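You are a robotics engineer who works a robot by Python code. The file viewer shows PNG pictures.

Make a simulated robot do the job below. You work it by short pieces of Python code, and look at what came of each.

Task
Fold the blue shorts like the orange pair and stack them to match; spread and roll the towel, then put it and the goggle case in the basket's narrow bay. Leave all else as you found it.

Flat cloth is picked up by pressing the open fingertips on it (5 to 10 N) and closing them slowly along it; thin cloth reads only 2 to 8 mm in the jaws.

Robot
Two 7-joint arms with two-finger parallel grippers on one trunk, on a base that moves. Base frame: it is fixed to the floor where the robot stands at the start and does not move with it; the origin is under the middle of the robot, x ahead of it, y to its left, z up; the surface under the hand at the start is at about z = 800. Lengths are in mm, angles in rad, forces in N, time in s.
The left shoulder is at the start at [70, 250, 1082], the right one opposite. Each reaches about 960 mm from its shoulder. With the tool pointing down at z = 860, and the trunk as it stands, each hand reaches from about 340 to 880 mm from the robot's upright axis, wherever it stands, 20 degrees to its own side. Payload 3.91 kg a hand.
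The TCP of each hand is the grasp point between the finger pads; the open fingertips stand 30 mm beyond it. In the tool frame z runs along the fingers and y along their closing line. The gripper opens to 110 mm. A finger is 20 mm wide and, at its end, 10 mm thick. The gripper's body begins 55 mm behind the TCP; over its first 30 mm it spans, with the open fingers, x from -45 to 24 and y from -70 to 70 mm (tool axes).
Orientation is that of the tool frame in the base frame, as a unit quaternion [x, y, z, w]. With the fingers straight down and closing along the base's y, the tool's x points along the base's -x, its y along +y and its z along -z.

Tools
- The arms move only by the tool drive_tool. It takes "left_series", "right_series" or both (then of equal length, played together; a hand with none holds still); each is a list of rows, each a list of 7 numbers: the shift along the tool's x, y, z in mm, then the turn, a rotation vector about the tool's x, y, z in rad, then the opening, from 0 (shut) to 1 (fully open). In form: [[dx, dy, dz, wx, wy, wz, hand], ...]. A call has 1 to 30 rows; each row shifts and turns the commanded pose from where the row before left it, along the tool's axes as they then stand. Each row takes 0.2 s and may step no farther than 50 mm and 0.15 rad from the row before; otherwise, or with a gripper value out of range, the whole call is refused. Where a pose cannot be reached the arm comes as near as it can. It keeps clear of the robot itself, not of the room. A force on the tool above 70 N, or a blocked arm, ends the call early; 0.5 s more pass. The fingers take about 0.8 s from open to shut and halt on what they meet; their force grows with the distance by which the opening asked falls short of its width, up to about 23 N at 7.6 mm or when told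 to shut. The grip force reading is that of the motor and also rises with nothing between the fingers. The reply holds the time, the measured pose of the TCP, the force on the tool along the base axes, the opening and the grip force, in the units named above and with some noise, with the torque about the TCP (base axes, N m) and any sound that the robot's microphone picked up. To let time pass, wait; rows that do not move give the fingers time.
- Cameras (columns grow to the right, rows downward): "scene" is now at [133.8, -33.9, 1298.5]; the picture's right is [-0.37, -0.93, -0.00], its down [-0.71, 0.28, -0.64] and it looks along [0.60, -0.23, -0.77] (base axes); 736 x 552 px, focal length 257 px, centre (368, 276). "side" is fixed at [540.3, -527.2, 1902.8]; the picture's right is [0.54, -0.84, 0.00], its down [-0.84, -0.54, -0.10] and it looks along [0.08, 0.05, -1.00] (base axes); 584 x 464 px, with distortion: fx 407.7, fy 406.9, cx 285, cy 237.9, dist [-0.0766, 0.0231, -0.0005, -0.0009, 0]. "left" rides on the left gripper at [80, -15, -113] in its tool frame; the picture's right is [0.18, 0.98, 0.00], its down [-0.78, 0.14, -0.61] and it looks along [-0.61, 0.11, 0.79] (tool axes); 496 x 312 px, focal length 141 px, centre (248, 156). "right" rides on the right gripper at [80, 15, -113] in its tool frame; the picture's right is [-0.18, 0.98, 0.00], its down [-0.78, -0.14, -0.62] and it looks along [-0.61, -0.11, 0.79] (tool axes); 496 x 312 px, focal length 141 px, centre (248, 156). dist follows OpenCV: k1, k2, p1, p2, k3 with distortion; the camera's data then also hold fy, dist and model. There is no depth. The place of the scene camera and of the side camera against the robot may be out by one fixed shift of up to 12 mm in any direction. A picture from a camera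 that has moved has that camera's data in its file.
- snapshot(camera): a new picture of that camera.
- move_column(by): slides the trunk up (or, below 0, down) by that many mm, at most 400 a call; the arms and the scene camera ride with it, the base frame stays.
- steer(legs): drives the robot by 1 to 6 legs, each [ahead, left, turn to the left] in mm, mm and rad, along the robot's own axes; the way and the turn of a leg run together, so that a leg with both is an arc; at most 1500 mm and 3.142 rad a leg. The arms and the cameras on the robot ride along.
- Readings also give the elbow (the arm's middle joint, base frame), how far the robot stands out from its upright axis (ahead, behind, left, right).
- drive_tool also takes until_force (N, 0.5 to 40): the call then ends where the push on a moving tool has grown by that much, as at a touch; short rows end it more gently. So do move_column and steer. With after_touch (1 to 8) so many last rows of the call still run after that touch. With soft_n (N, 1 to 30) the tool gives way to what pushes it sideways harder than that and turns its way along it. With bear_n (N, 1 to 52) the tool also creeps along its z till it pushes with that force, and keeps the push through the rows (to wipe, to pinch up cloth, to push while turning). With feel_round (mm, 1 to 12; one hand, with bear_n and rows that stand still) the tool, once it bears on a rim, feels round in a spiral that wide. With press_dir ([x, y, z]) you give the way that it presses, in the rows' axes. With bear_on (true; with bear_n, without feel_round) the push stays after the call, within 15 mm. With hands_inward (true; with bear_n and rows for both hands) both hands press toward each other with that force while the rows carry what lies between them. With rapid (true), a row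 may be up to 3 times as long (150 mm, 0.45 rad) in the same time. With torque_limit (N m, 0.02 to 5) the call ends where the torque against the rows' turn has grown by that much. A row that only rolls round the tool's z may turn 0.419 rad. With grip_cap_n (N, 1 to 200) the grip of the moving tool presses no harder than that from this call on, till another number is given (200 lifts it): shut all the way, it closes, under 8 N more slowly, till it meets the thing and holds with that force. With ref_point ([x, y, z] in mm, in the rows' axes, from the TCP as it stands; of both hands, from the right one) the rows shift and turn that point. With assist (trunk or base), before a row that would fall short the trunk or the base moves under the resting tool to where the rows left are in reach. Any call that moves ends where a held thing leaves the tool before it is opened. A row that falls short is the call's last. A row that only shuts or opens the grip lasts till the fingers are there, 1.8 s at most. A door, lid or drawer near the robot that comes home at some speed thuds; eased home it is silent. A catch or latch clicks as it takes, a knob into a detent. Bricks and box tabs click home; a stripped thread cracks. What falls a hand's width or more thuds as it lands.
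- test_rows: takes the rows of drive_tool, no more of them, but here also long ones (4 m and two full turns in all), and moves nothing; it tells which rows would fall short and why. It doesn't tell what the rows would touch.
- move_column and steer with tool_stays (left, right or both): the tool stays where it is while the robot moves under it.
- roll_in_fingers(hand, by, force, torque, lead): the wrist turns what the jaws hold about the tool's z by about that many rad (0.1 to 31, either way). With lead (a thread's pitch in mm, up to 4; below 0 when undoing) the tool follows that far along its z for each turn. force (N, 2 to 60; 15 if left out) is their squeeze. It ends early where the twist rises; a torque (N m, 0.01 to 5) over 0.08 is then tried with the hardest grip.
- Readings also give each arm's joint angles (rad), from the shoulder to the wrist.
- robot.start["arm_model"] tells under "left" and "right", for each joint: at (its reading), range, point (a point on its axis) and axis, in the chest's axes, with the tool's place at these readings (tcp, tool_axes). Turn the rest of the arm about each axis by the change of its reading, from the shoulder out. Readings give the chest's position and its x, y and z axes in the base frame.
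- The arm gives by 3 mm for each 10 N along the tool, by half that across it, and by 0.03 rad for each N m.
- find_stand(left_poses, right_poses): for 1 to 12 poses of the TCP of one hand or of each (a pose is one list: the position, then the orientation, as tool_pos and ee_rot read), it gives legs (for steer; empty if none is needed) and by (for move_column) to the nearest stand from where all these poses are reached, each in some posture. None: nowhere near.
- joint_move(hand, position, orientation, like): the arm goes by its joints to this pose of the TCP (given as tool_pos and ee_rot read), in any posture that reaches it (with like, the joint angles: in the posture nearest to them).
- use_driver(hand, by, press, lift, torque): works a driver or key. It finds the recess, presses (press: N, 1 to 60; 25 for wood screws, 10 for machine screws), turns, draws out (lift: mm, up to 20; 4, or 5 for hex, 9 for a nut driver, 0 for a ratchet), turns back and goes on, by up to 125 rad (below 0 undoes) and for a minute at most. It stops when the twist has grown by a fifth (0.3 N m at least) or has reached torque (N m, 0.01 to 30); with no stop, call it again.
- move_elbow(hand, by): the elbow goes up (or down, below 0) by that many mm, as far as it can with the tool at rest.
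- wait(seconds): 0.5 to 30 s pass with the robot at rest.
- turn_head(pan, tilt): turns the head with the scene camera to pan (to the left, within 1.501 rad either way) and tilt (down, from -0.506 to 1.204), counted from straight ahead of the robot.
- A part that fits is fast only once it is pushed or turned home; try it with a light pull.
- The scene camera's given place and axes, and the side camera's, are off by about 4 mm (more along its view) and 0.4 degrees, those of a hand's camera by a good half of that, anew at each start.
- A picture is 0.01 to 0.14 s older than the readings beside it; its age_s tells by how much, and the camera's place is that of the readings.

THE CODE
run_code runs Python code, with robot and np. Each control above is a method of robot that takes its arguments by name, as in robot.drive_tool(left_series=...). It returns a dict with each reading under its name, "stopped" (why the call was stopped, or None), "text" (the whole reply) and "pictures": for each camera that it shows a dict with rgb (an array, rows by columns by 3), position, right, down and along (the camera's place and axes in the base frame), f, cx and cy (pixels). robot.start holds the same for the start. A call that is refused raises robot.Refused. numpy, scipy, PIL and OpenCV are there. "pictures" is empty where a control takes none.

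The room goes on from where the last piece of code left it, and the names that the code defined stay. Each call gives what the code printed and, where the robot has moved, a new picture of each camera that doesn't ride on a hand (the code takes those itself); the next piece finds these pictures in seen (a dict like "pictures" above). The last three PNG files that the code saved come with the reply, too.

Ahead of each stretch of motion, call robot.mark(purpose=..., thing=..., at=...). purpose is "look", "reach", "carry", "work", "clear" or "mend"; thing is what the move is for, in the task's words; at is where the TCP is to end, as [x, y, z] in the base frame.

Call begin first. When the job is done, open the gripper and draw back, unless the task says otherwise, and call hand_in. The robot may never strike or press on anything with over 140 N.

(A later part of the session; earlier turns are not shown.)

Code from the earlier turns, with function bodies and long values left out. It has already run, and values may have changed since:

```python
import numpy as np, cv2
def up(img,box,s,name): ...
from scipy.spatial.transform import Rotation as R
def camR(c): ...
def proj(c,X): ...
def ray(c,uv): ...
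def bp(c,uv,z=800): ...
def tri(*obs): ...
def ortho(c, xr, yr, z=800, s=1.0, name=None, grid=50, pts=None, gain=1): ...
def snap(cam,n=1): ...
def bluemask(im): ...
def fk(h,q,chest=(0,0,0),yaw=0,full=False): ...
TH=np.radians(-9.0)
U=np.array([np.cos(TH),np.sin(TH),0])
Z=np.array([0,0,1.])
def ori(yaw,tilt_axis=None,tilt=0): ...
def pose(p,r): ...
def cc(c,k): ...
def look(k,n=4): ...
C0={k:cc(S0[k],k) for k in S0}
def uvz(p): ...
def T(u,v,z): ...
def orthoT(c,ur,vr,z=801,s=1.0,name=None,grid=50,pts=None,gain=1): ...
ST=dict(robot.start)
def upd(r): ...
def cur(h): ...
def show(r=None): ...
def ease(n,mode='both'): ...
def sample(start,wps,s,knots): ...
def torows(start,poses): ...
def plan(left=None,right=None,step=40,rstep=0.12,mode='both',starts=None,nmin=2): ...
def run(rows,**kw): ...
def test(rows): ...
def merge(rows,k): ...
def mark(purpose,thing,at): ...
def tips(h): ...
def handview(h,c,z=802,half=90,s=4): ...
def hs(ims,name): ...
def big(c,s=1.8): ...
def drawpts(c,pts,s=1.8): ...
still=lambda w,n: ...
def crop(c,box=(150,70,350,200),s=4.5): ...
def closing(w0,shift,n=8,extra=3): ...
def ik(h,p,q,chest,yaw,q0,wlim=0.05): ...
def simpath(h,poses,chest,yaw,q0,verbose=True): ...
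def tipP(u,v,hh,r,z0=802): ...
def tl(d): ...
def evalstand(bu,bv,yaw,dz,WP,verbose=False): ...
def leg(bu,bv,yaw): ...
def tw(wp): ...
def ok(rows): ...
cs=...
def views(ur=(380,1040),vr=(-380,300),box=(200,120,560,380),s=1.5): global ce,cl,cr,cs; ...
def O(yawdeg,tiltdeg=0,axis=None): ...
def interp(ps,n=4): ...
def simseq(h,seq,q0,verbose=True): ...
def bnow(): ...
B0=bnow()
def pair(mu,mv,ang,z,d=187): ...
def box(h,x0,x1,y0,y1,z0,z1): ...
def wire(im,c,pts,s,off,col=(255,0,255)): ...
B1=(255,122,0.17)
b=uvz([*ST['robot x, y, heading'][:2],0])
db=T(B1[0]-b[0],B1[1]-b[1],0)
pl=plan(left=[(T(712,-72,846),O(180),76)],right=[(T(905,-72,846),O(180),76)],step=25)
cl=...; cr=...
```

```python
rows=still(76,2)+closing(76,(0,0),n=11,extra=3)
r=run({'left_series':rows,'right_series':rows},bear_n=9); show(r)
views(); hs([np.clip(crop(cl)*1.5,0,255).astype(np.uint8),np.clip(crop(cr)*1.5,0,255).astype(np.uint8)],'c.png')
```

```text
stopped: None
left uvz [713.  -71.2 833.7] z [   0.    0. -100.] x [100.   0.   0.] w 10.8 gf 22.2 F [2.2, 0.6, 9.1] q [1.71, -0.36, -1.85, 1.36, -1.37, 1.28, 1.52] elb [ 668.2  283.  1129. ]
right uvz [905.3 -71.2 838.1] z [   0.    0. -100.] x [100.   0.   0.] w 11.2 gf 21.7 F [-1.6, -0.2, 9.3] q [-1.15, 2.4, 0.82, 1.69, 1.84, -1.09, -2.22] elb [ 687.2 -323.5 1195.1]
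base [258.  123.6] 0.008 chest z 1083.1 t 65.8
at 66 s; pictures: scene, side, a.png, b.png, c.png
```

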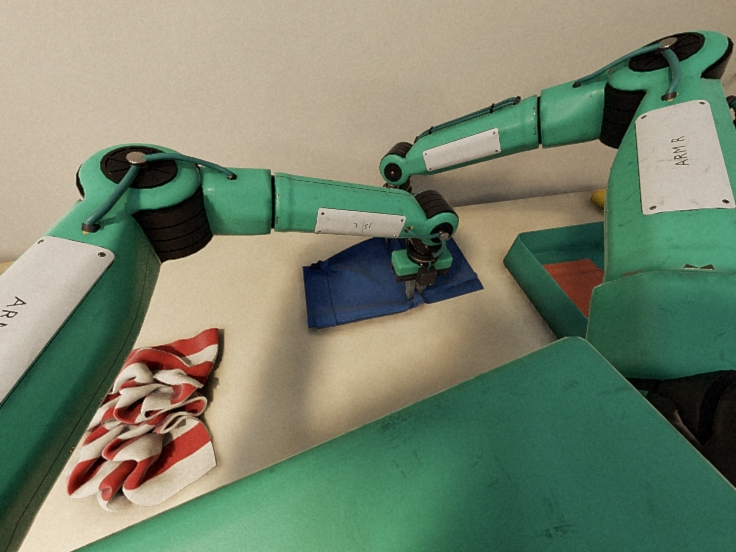

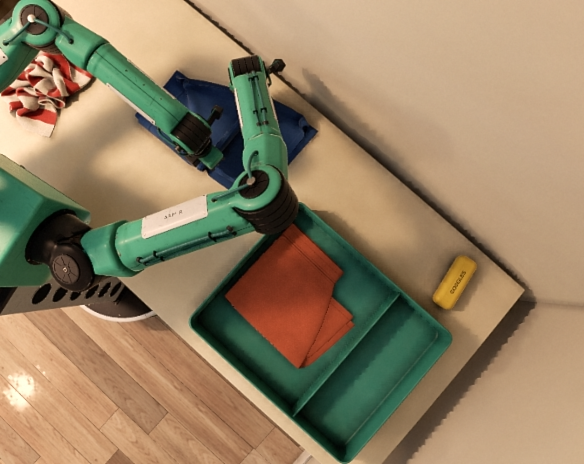

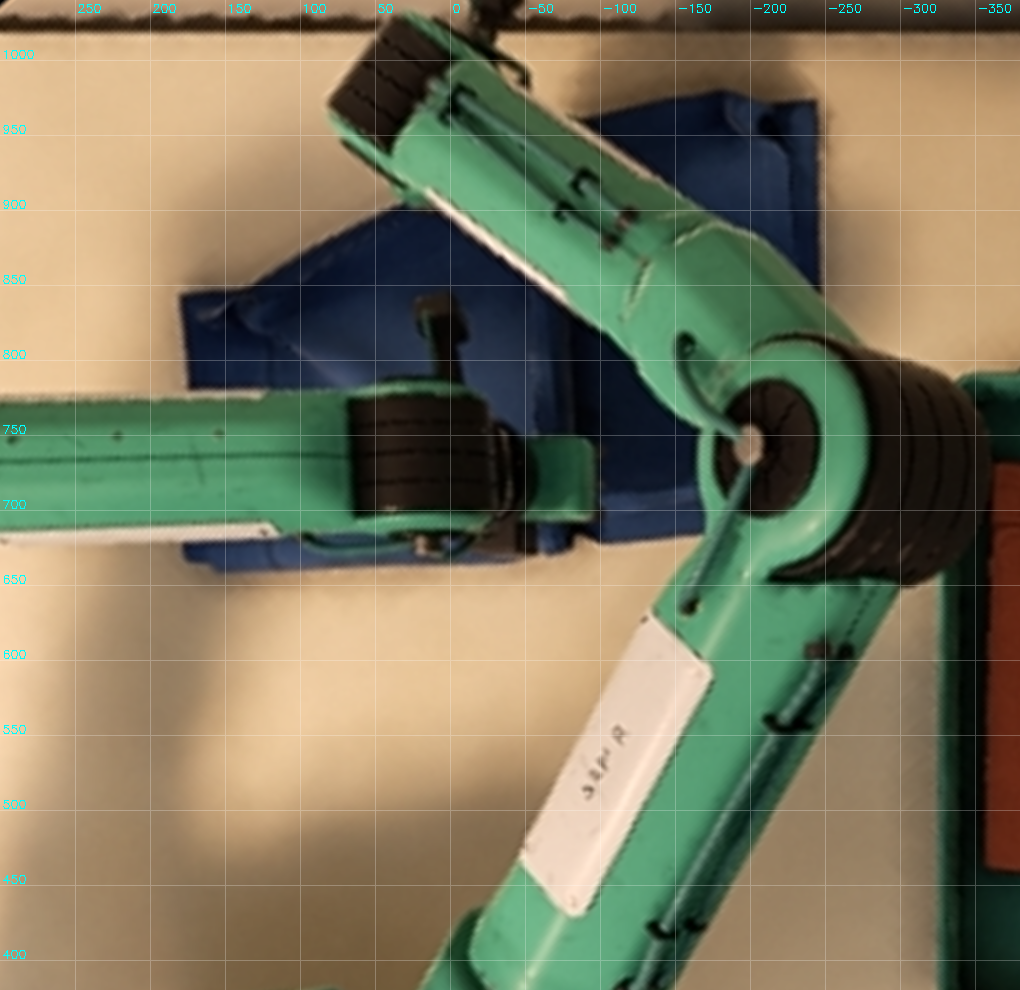

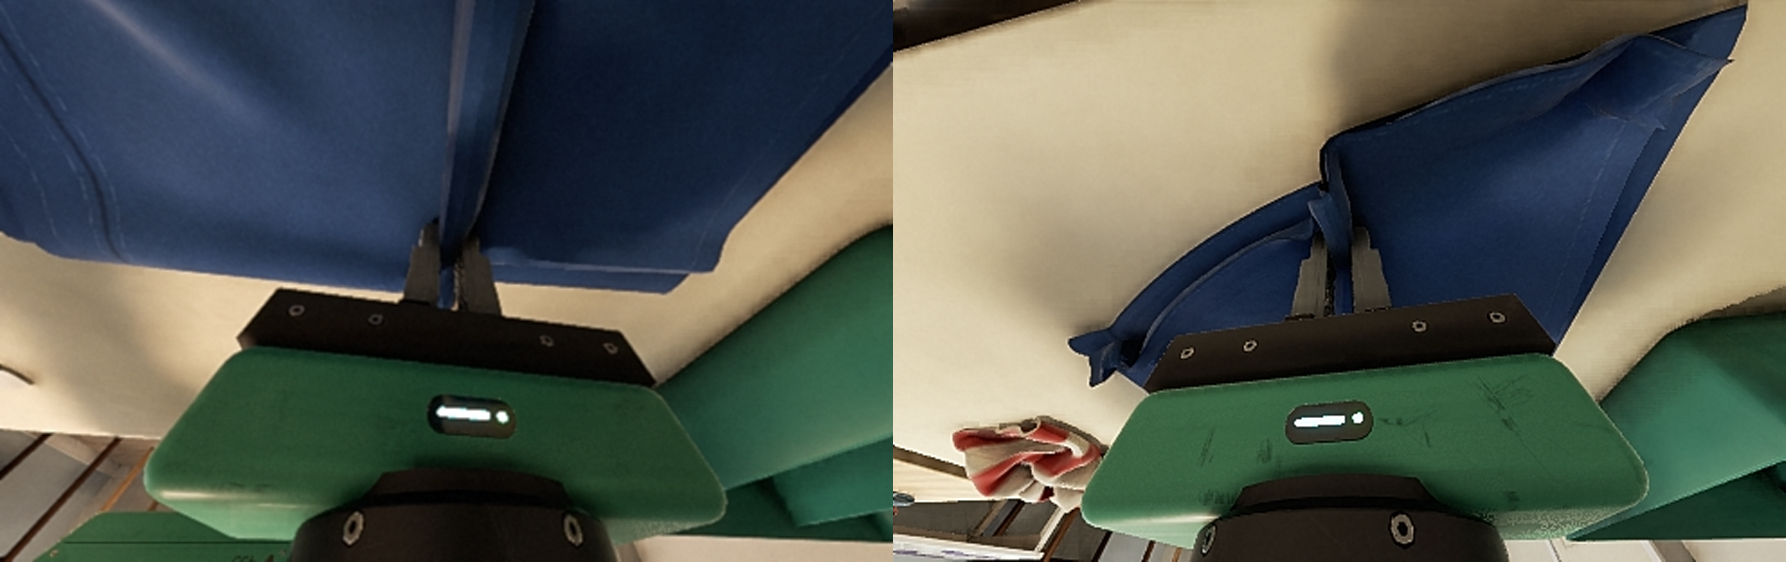

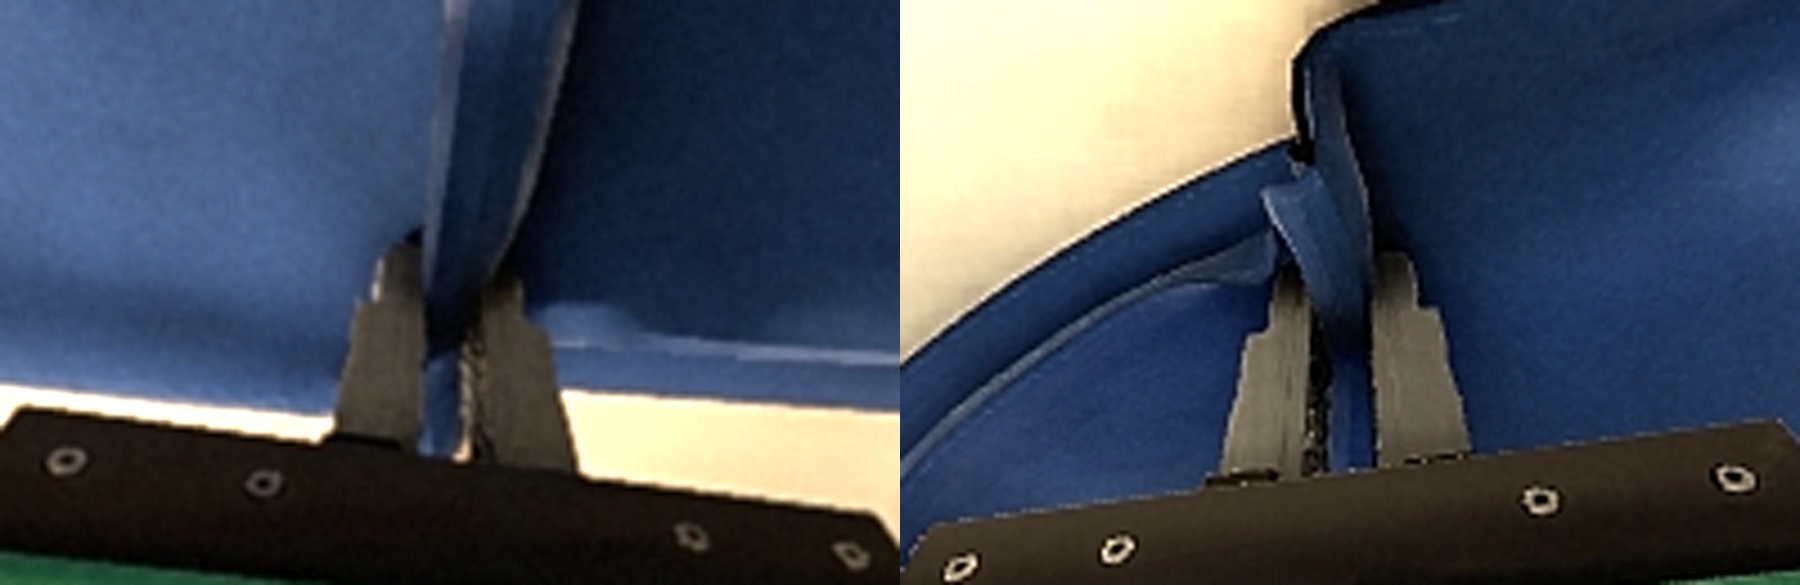

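```python
mark('work','blue shorts',T(690,-72,1080))
pl=plan(left=[(T(708,-71,880),O(180),0),(T(690,-71,1080),O(180),0)],right=[(T(900,-71,884),O(180),0),(T(882,-71,1084),O(180),0)],step=26)
if ok(pl):
    r=run(pl); show(r); views(box=(260,100,620,360))
```

```text
11 rows: every row is in reach
stopped: None
left uvz [ 690.   -71.2 1076.2] z [  -0.    0. -100.] x [100.  -0.  -0.] w 9.7 gf 18.9 F [2.9, -0.3, -0.7] q [2.03, -0.31, -1.51, 1.33, -1.13, 1.59, 1.48] elb [ 636.5  297.2 1252.2]
right uvz [ 882.6  -70.9 1079.9] z [  -0.   -0. -100.] x [100.  -1.  -0.] w 9.7 gf 18.0 F [-2.5, 0.4, -0.9] q [-0.78, 2.38, 0.93, 1.66, 2.1, -1.5, -2.27] elb [ 624.5 -338.5 1289.1]
base [258.  123.6] 0.008 chest z 1083.0 t 68.5
at 71 s; pictures: scene, side, a.png, b.png, c.png
```

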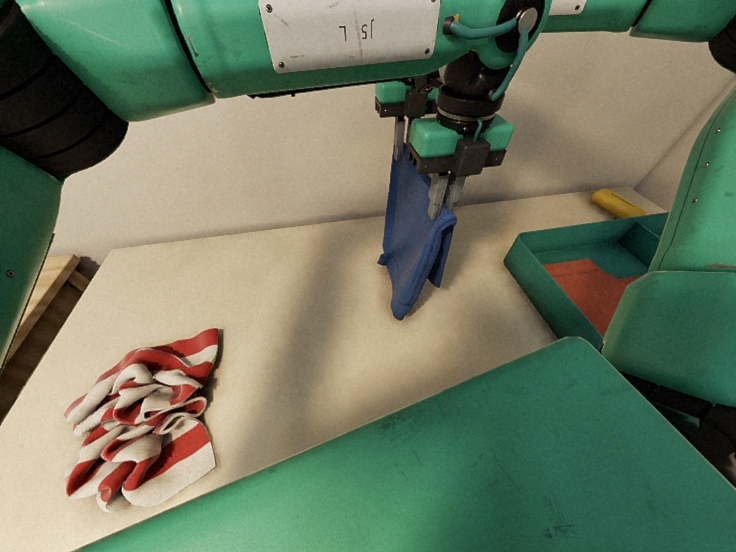

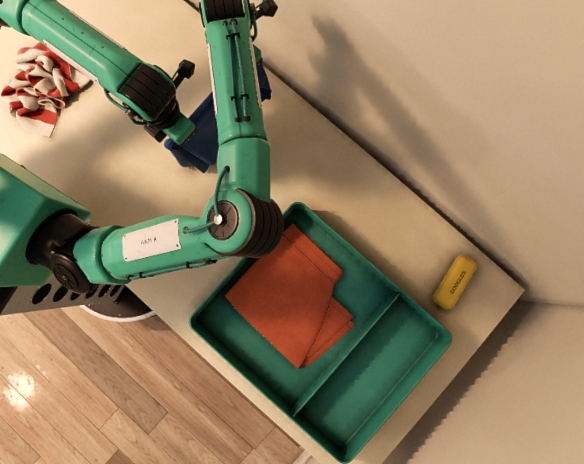

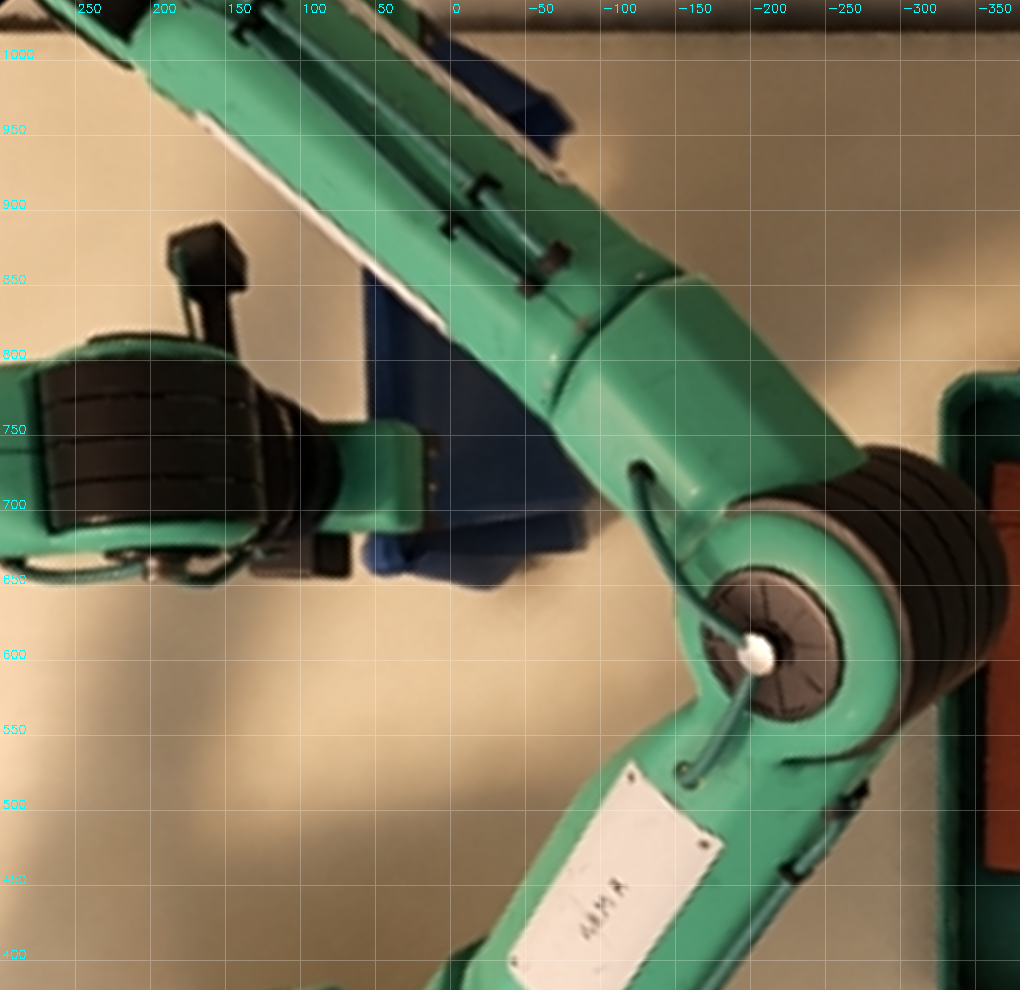

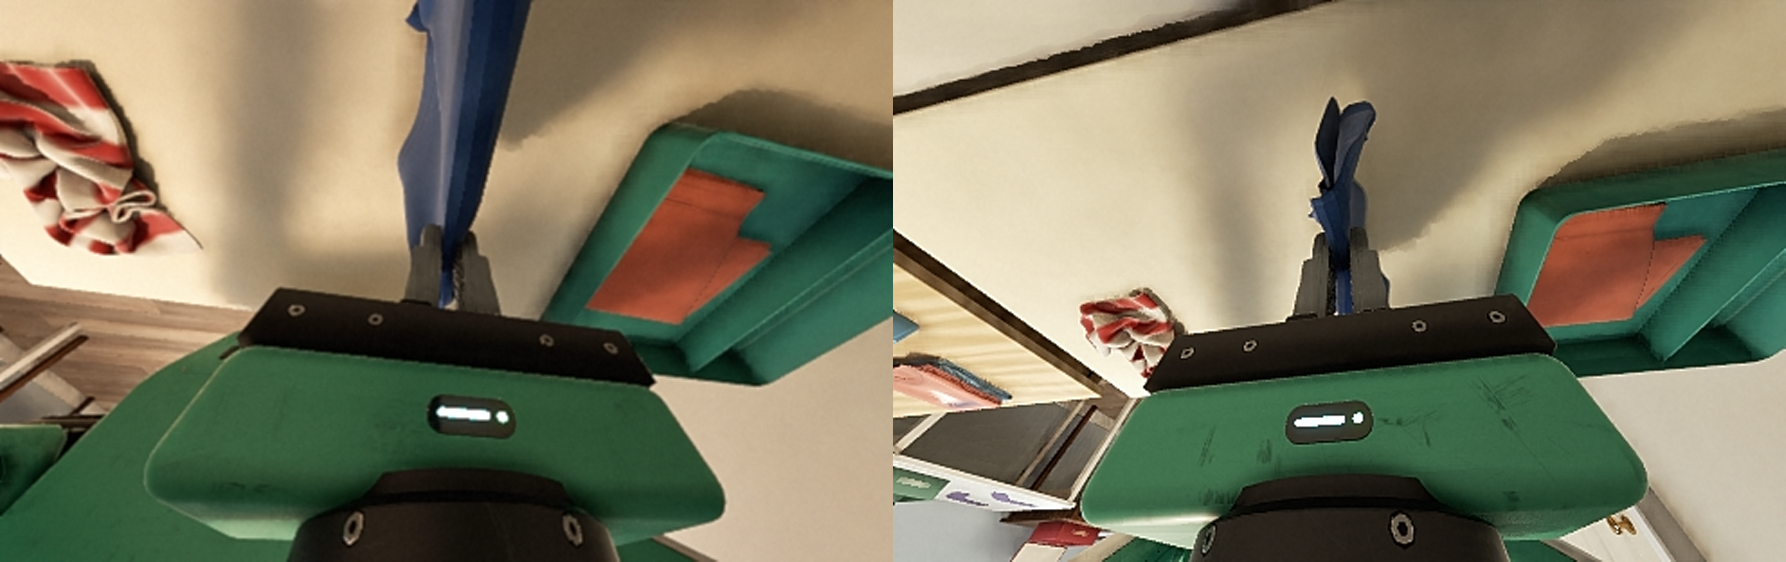

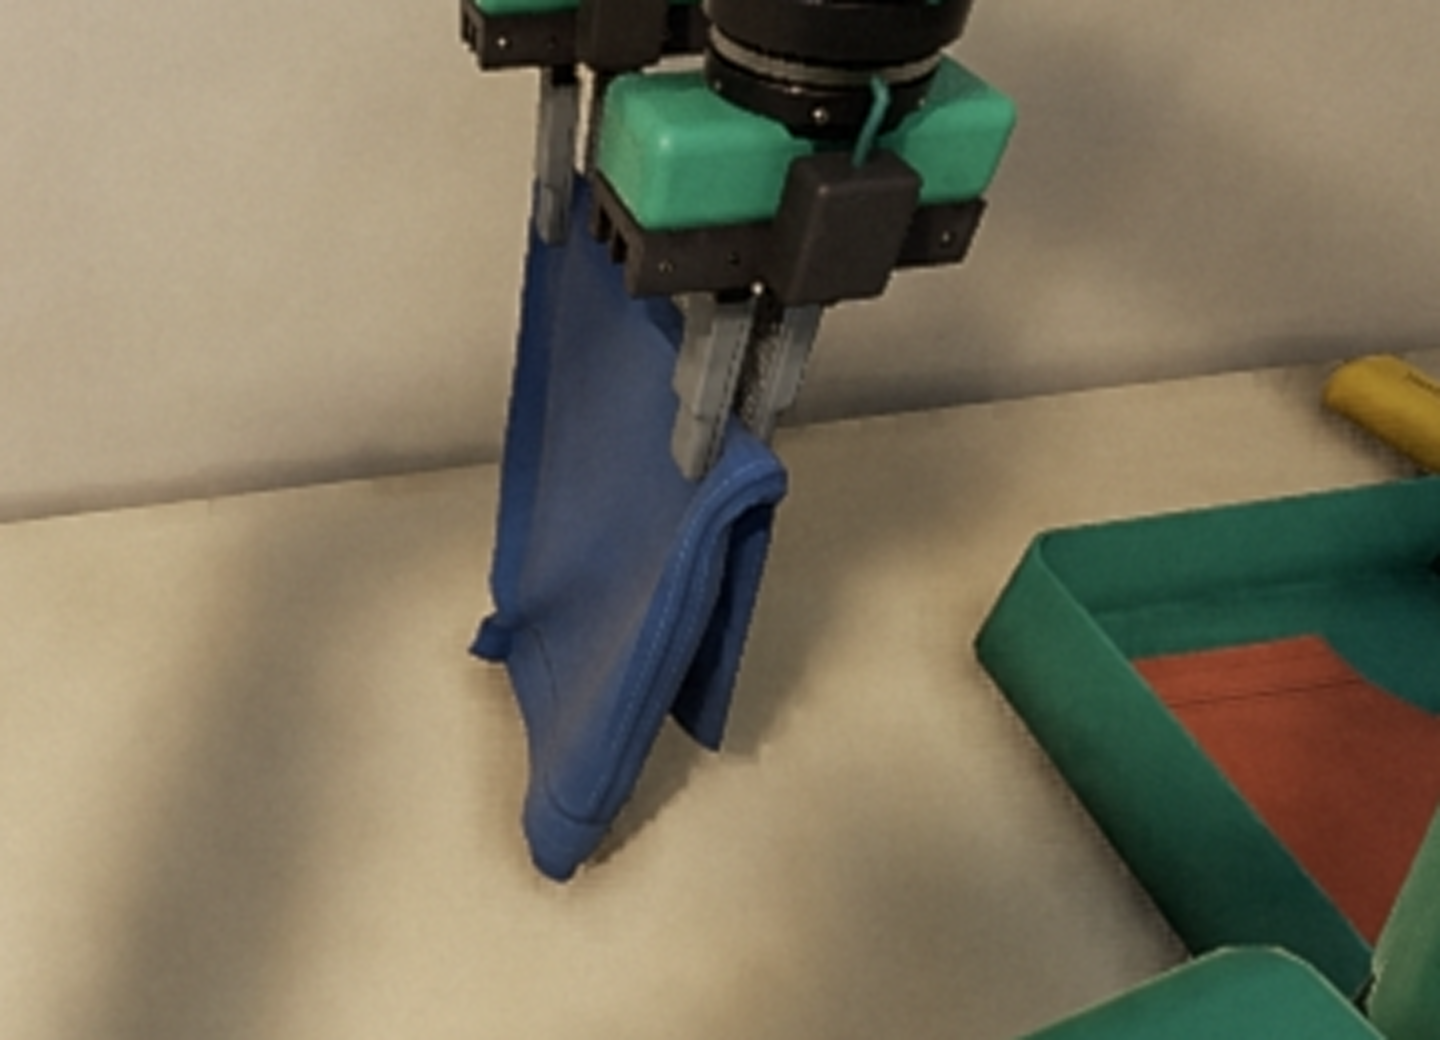

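```python
def frame(bu,bv,yaw): return T(bu,bv,0),R.from_euler('z',TH+yaw)
def ride_inv(p,r,Bt):
    # pose now which, riding with the base to stand Bt, ends at (p,r)
    b=ST['robot x, y, heading']; o0,r0=np.array([b[0],b[1],0]),R.from_euler('z',b[2]); o1,r1=frame(*Bt)
    return o0+(r0*r1.inv()).apply(p-o1), r0*r1.inv()*r
B2=(62,-330,0)
a,b=pair(640,-500,-92,1185,190); la,lr=ride_inv(a,O(88),B2); ra,rr=ride_inv(b,O(88),B2)
m=uvz((la+ra)/2); ang=np.degrees(np.arctan2(*(uvz(ra-la)[[1,0]]))); print(m,ang)
WLs=[];WRs=[]
for t in np.linspace(0,1,9)[1:]:
    an=ang*max(0,(t-0.06)/0.94); z=1080+105*np.sin(t*np.pi/2)
    a,b=pair(786+(m[0]-786)*t,-71+(m[1]+71)*t,an,z,191-t); WLs.append((a-Z*2,O(180+an),0)); WRs.append((b+Z*1,O(180+an),0))
mark('carry','blue shorts',T(475,-405,850))
pl=plan(left=WLs,right=WRs,step=30,rstep=0.1)
if ok(pl):
    r=run(pl); show(r)
    views(box=(160,100,520,360))
```

```text
[ 856.1   50.9 1185. ] -82.54163376389536
16 rows: every row is in reach
stopped: None
left uvz [ 844.   145.  1182.5] z [   0.    0. -100.] x [ 13. -99.   0.] w 9.4 gf 19.0 F [0.4, -0.3, -0.9] q [2.07, 0.04, -1.54, 1.14, -1.13, 1.82, -0.45] elb [ 629.7  435.1 1276. ]
right uvz [ 868.6  -43.8 1186.2] z [  -0.    0. -100.] x [ 13. -99.  -0.] w 9.6 gf 17.3 F [0.3, 0.4, -1.1] q [-0.66, 2.48, 0.99, 1.53, 2.24, -1.66, -0.85] elb [ 610.  -309.4 1332.9]
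base [258.  123.6] 0.008 chest z 1083.0 t 74.3
at 76 s; pictures: scene, side, a.png, b.png, c.png
```

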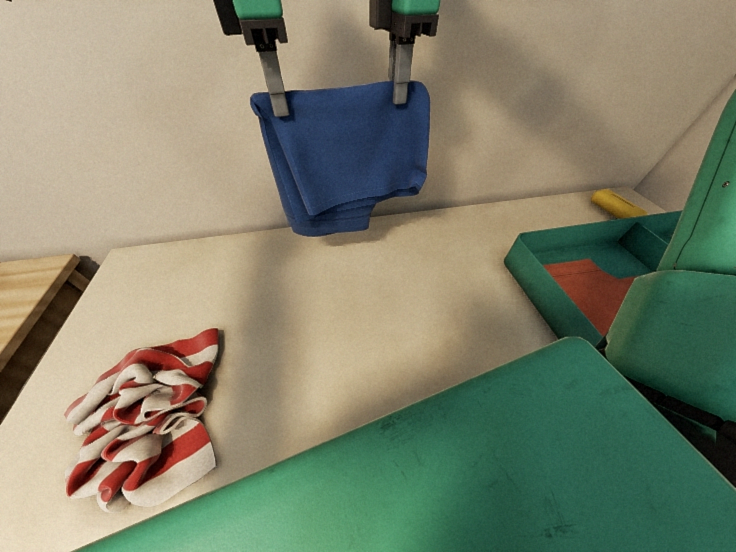

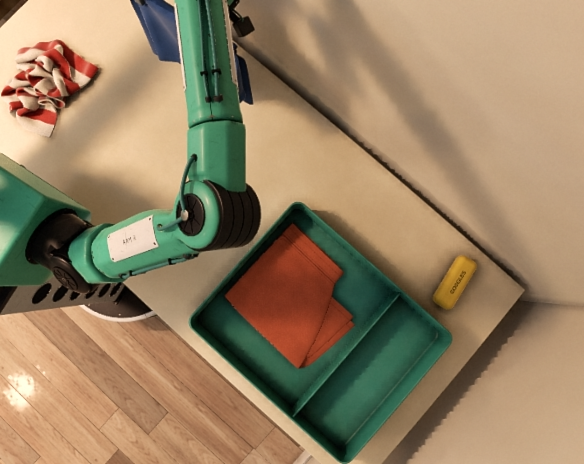

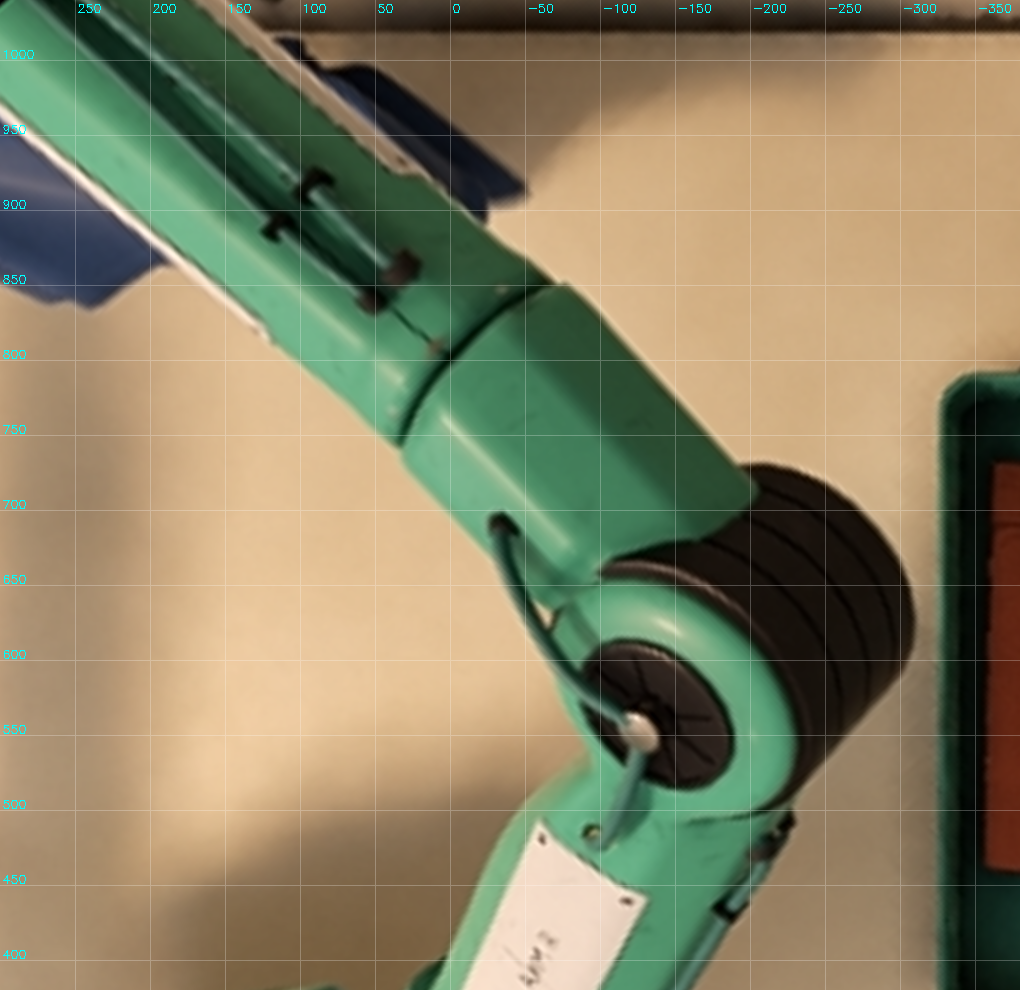

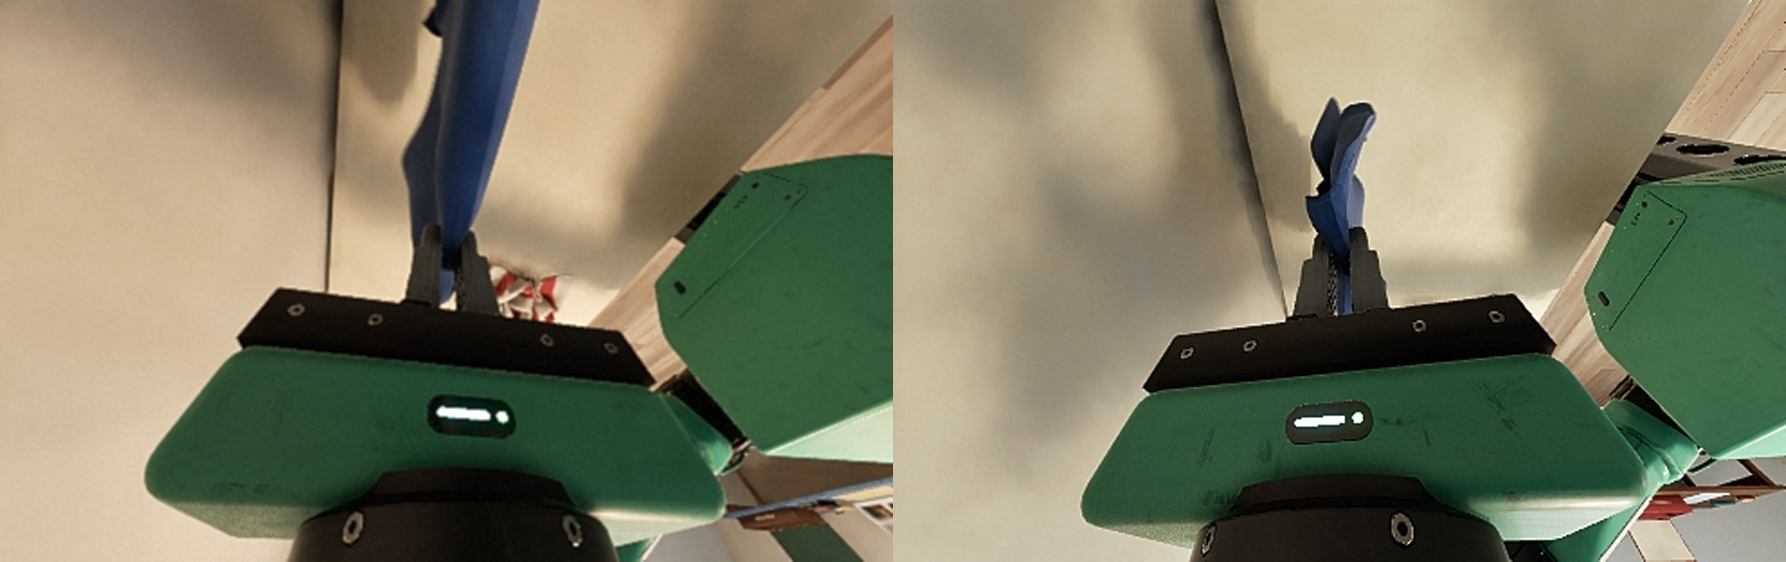

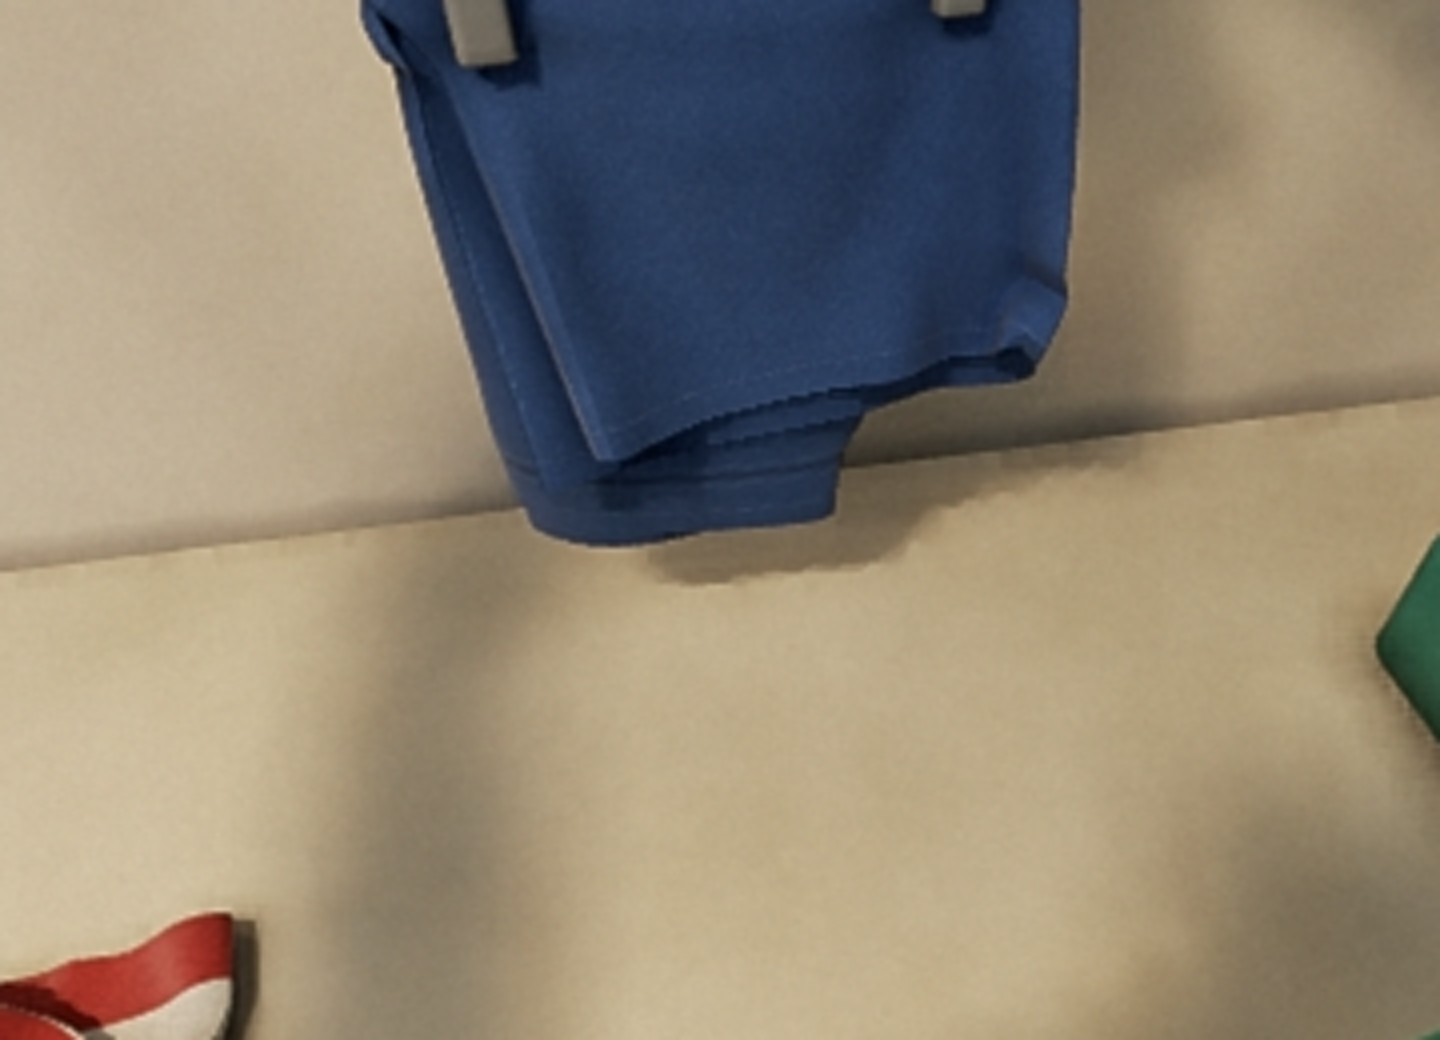

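```python
up(cs['rgb'],(250,250,584,464),4,'a.png')
up(ce['rgb'],(560,40,736,260),5,'b.png')
for px in [(296,460),(310,456),(322,462)]:
    print(px,[uvz(bp(cs,px,z)) for z in (0,80)])
# room corner: vertical line seen in two scene pictures
c0=C0['scene']
for c,pts in [(c0,[(645,5),(600,85)]),(ce,[(735,76),(640,184)])]:
    for px in pts:
        d=ray(c,px); p=c['position']; t=(1032-p@U)/(d@U); print(px,uvz(p+t*d))
```

```text
(296, 460) [array([   17.5, -1037.7,     0. ]), array([   42.4, -1012.9,    80. ])]
(310, 456) [array([   73.2, -1073.5,     0. ]), array([   95.7, -1047.2,    80. ])]
(322, 462) [array([   88.9, -1132.7,     0. ]), array([  110.7, -1103.9,    80. ])]
(645, 5) [ 1032.  -1065.2  1225.5]
(600, 85) [ 1032.  -1067.6  1028.8]
(735, 76) [ 1032.  -1068.2  1105.8]
(640, 184) [ 1032.  -1071.2   780.1]
at 76 s; pictures: a.png, b.png
```

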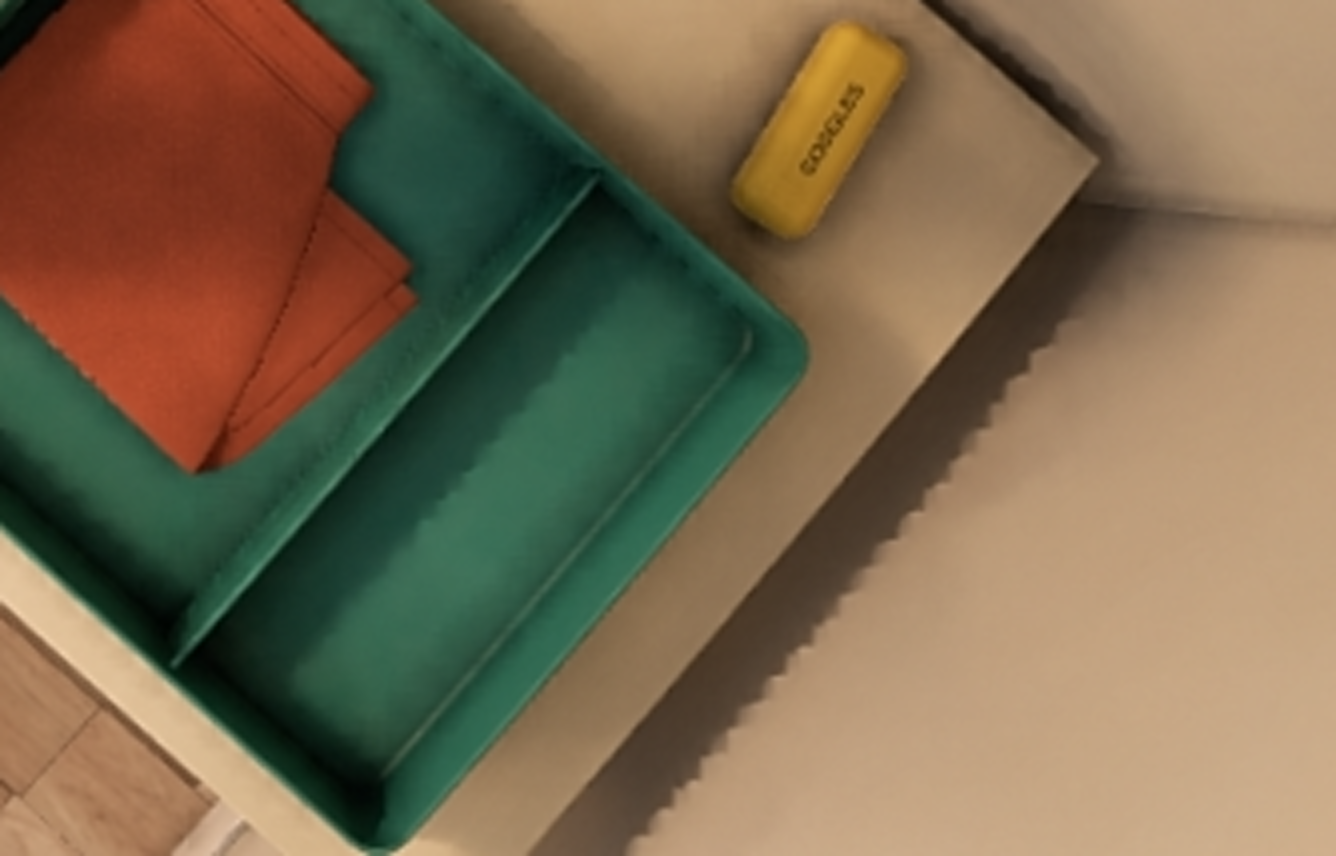

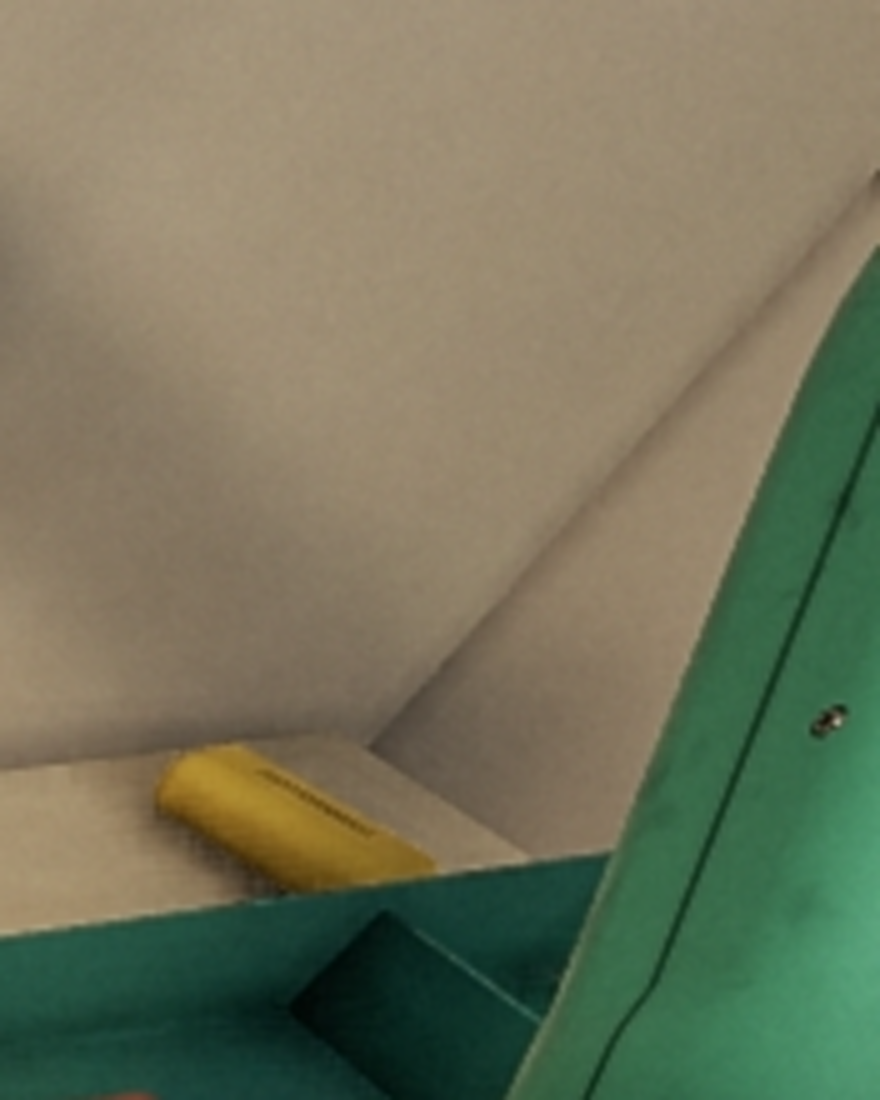

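```python
r=upd(robot.steer(legs=[leg(*B2)])); show(r)
views(ur=(300,850),vr=(-900,-280),box=(160,60,560,420),s=2)
```

```text
stopped: None
left uvz [ 638.  -415.3 1182.6] z [  -0.    0. -100.] x [  -5. -100.   -0.] w 9.4 gf 18.0 F [0.1, -0.9, -0.4] q [2.07, 0.04, -1.54, 1.14, -1.13, 1.82, -0.45] elb [ 477.1  -91.5 1276.2]
right uvz [ 629.5 -605.7 1185.7] z [  -0.    0. -100.] x [  -4. -100.   -0.] w 9.5 gf 17.9 F [0.3, 0.5, -1.0] q [-0.66, 2.47, 0.99, 1.53, 2.24, -1.66, -0.85] elb [ 328.7 -821.7 1331.9]
base [  55. -331.] -0.164 chest z 1083.0 t 79.4
at 83 s; pictures: scene, side, a.png, b.png, c.png
```

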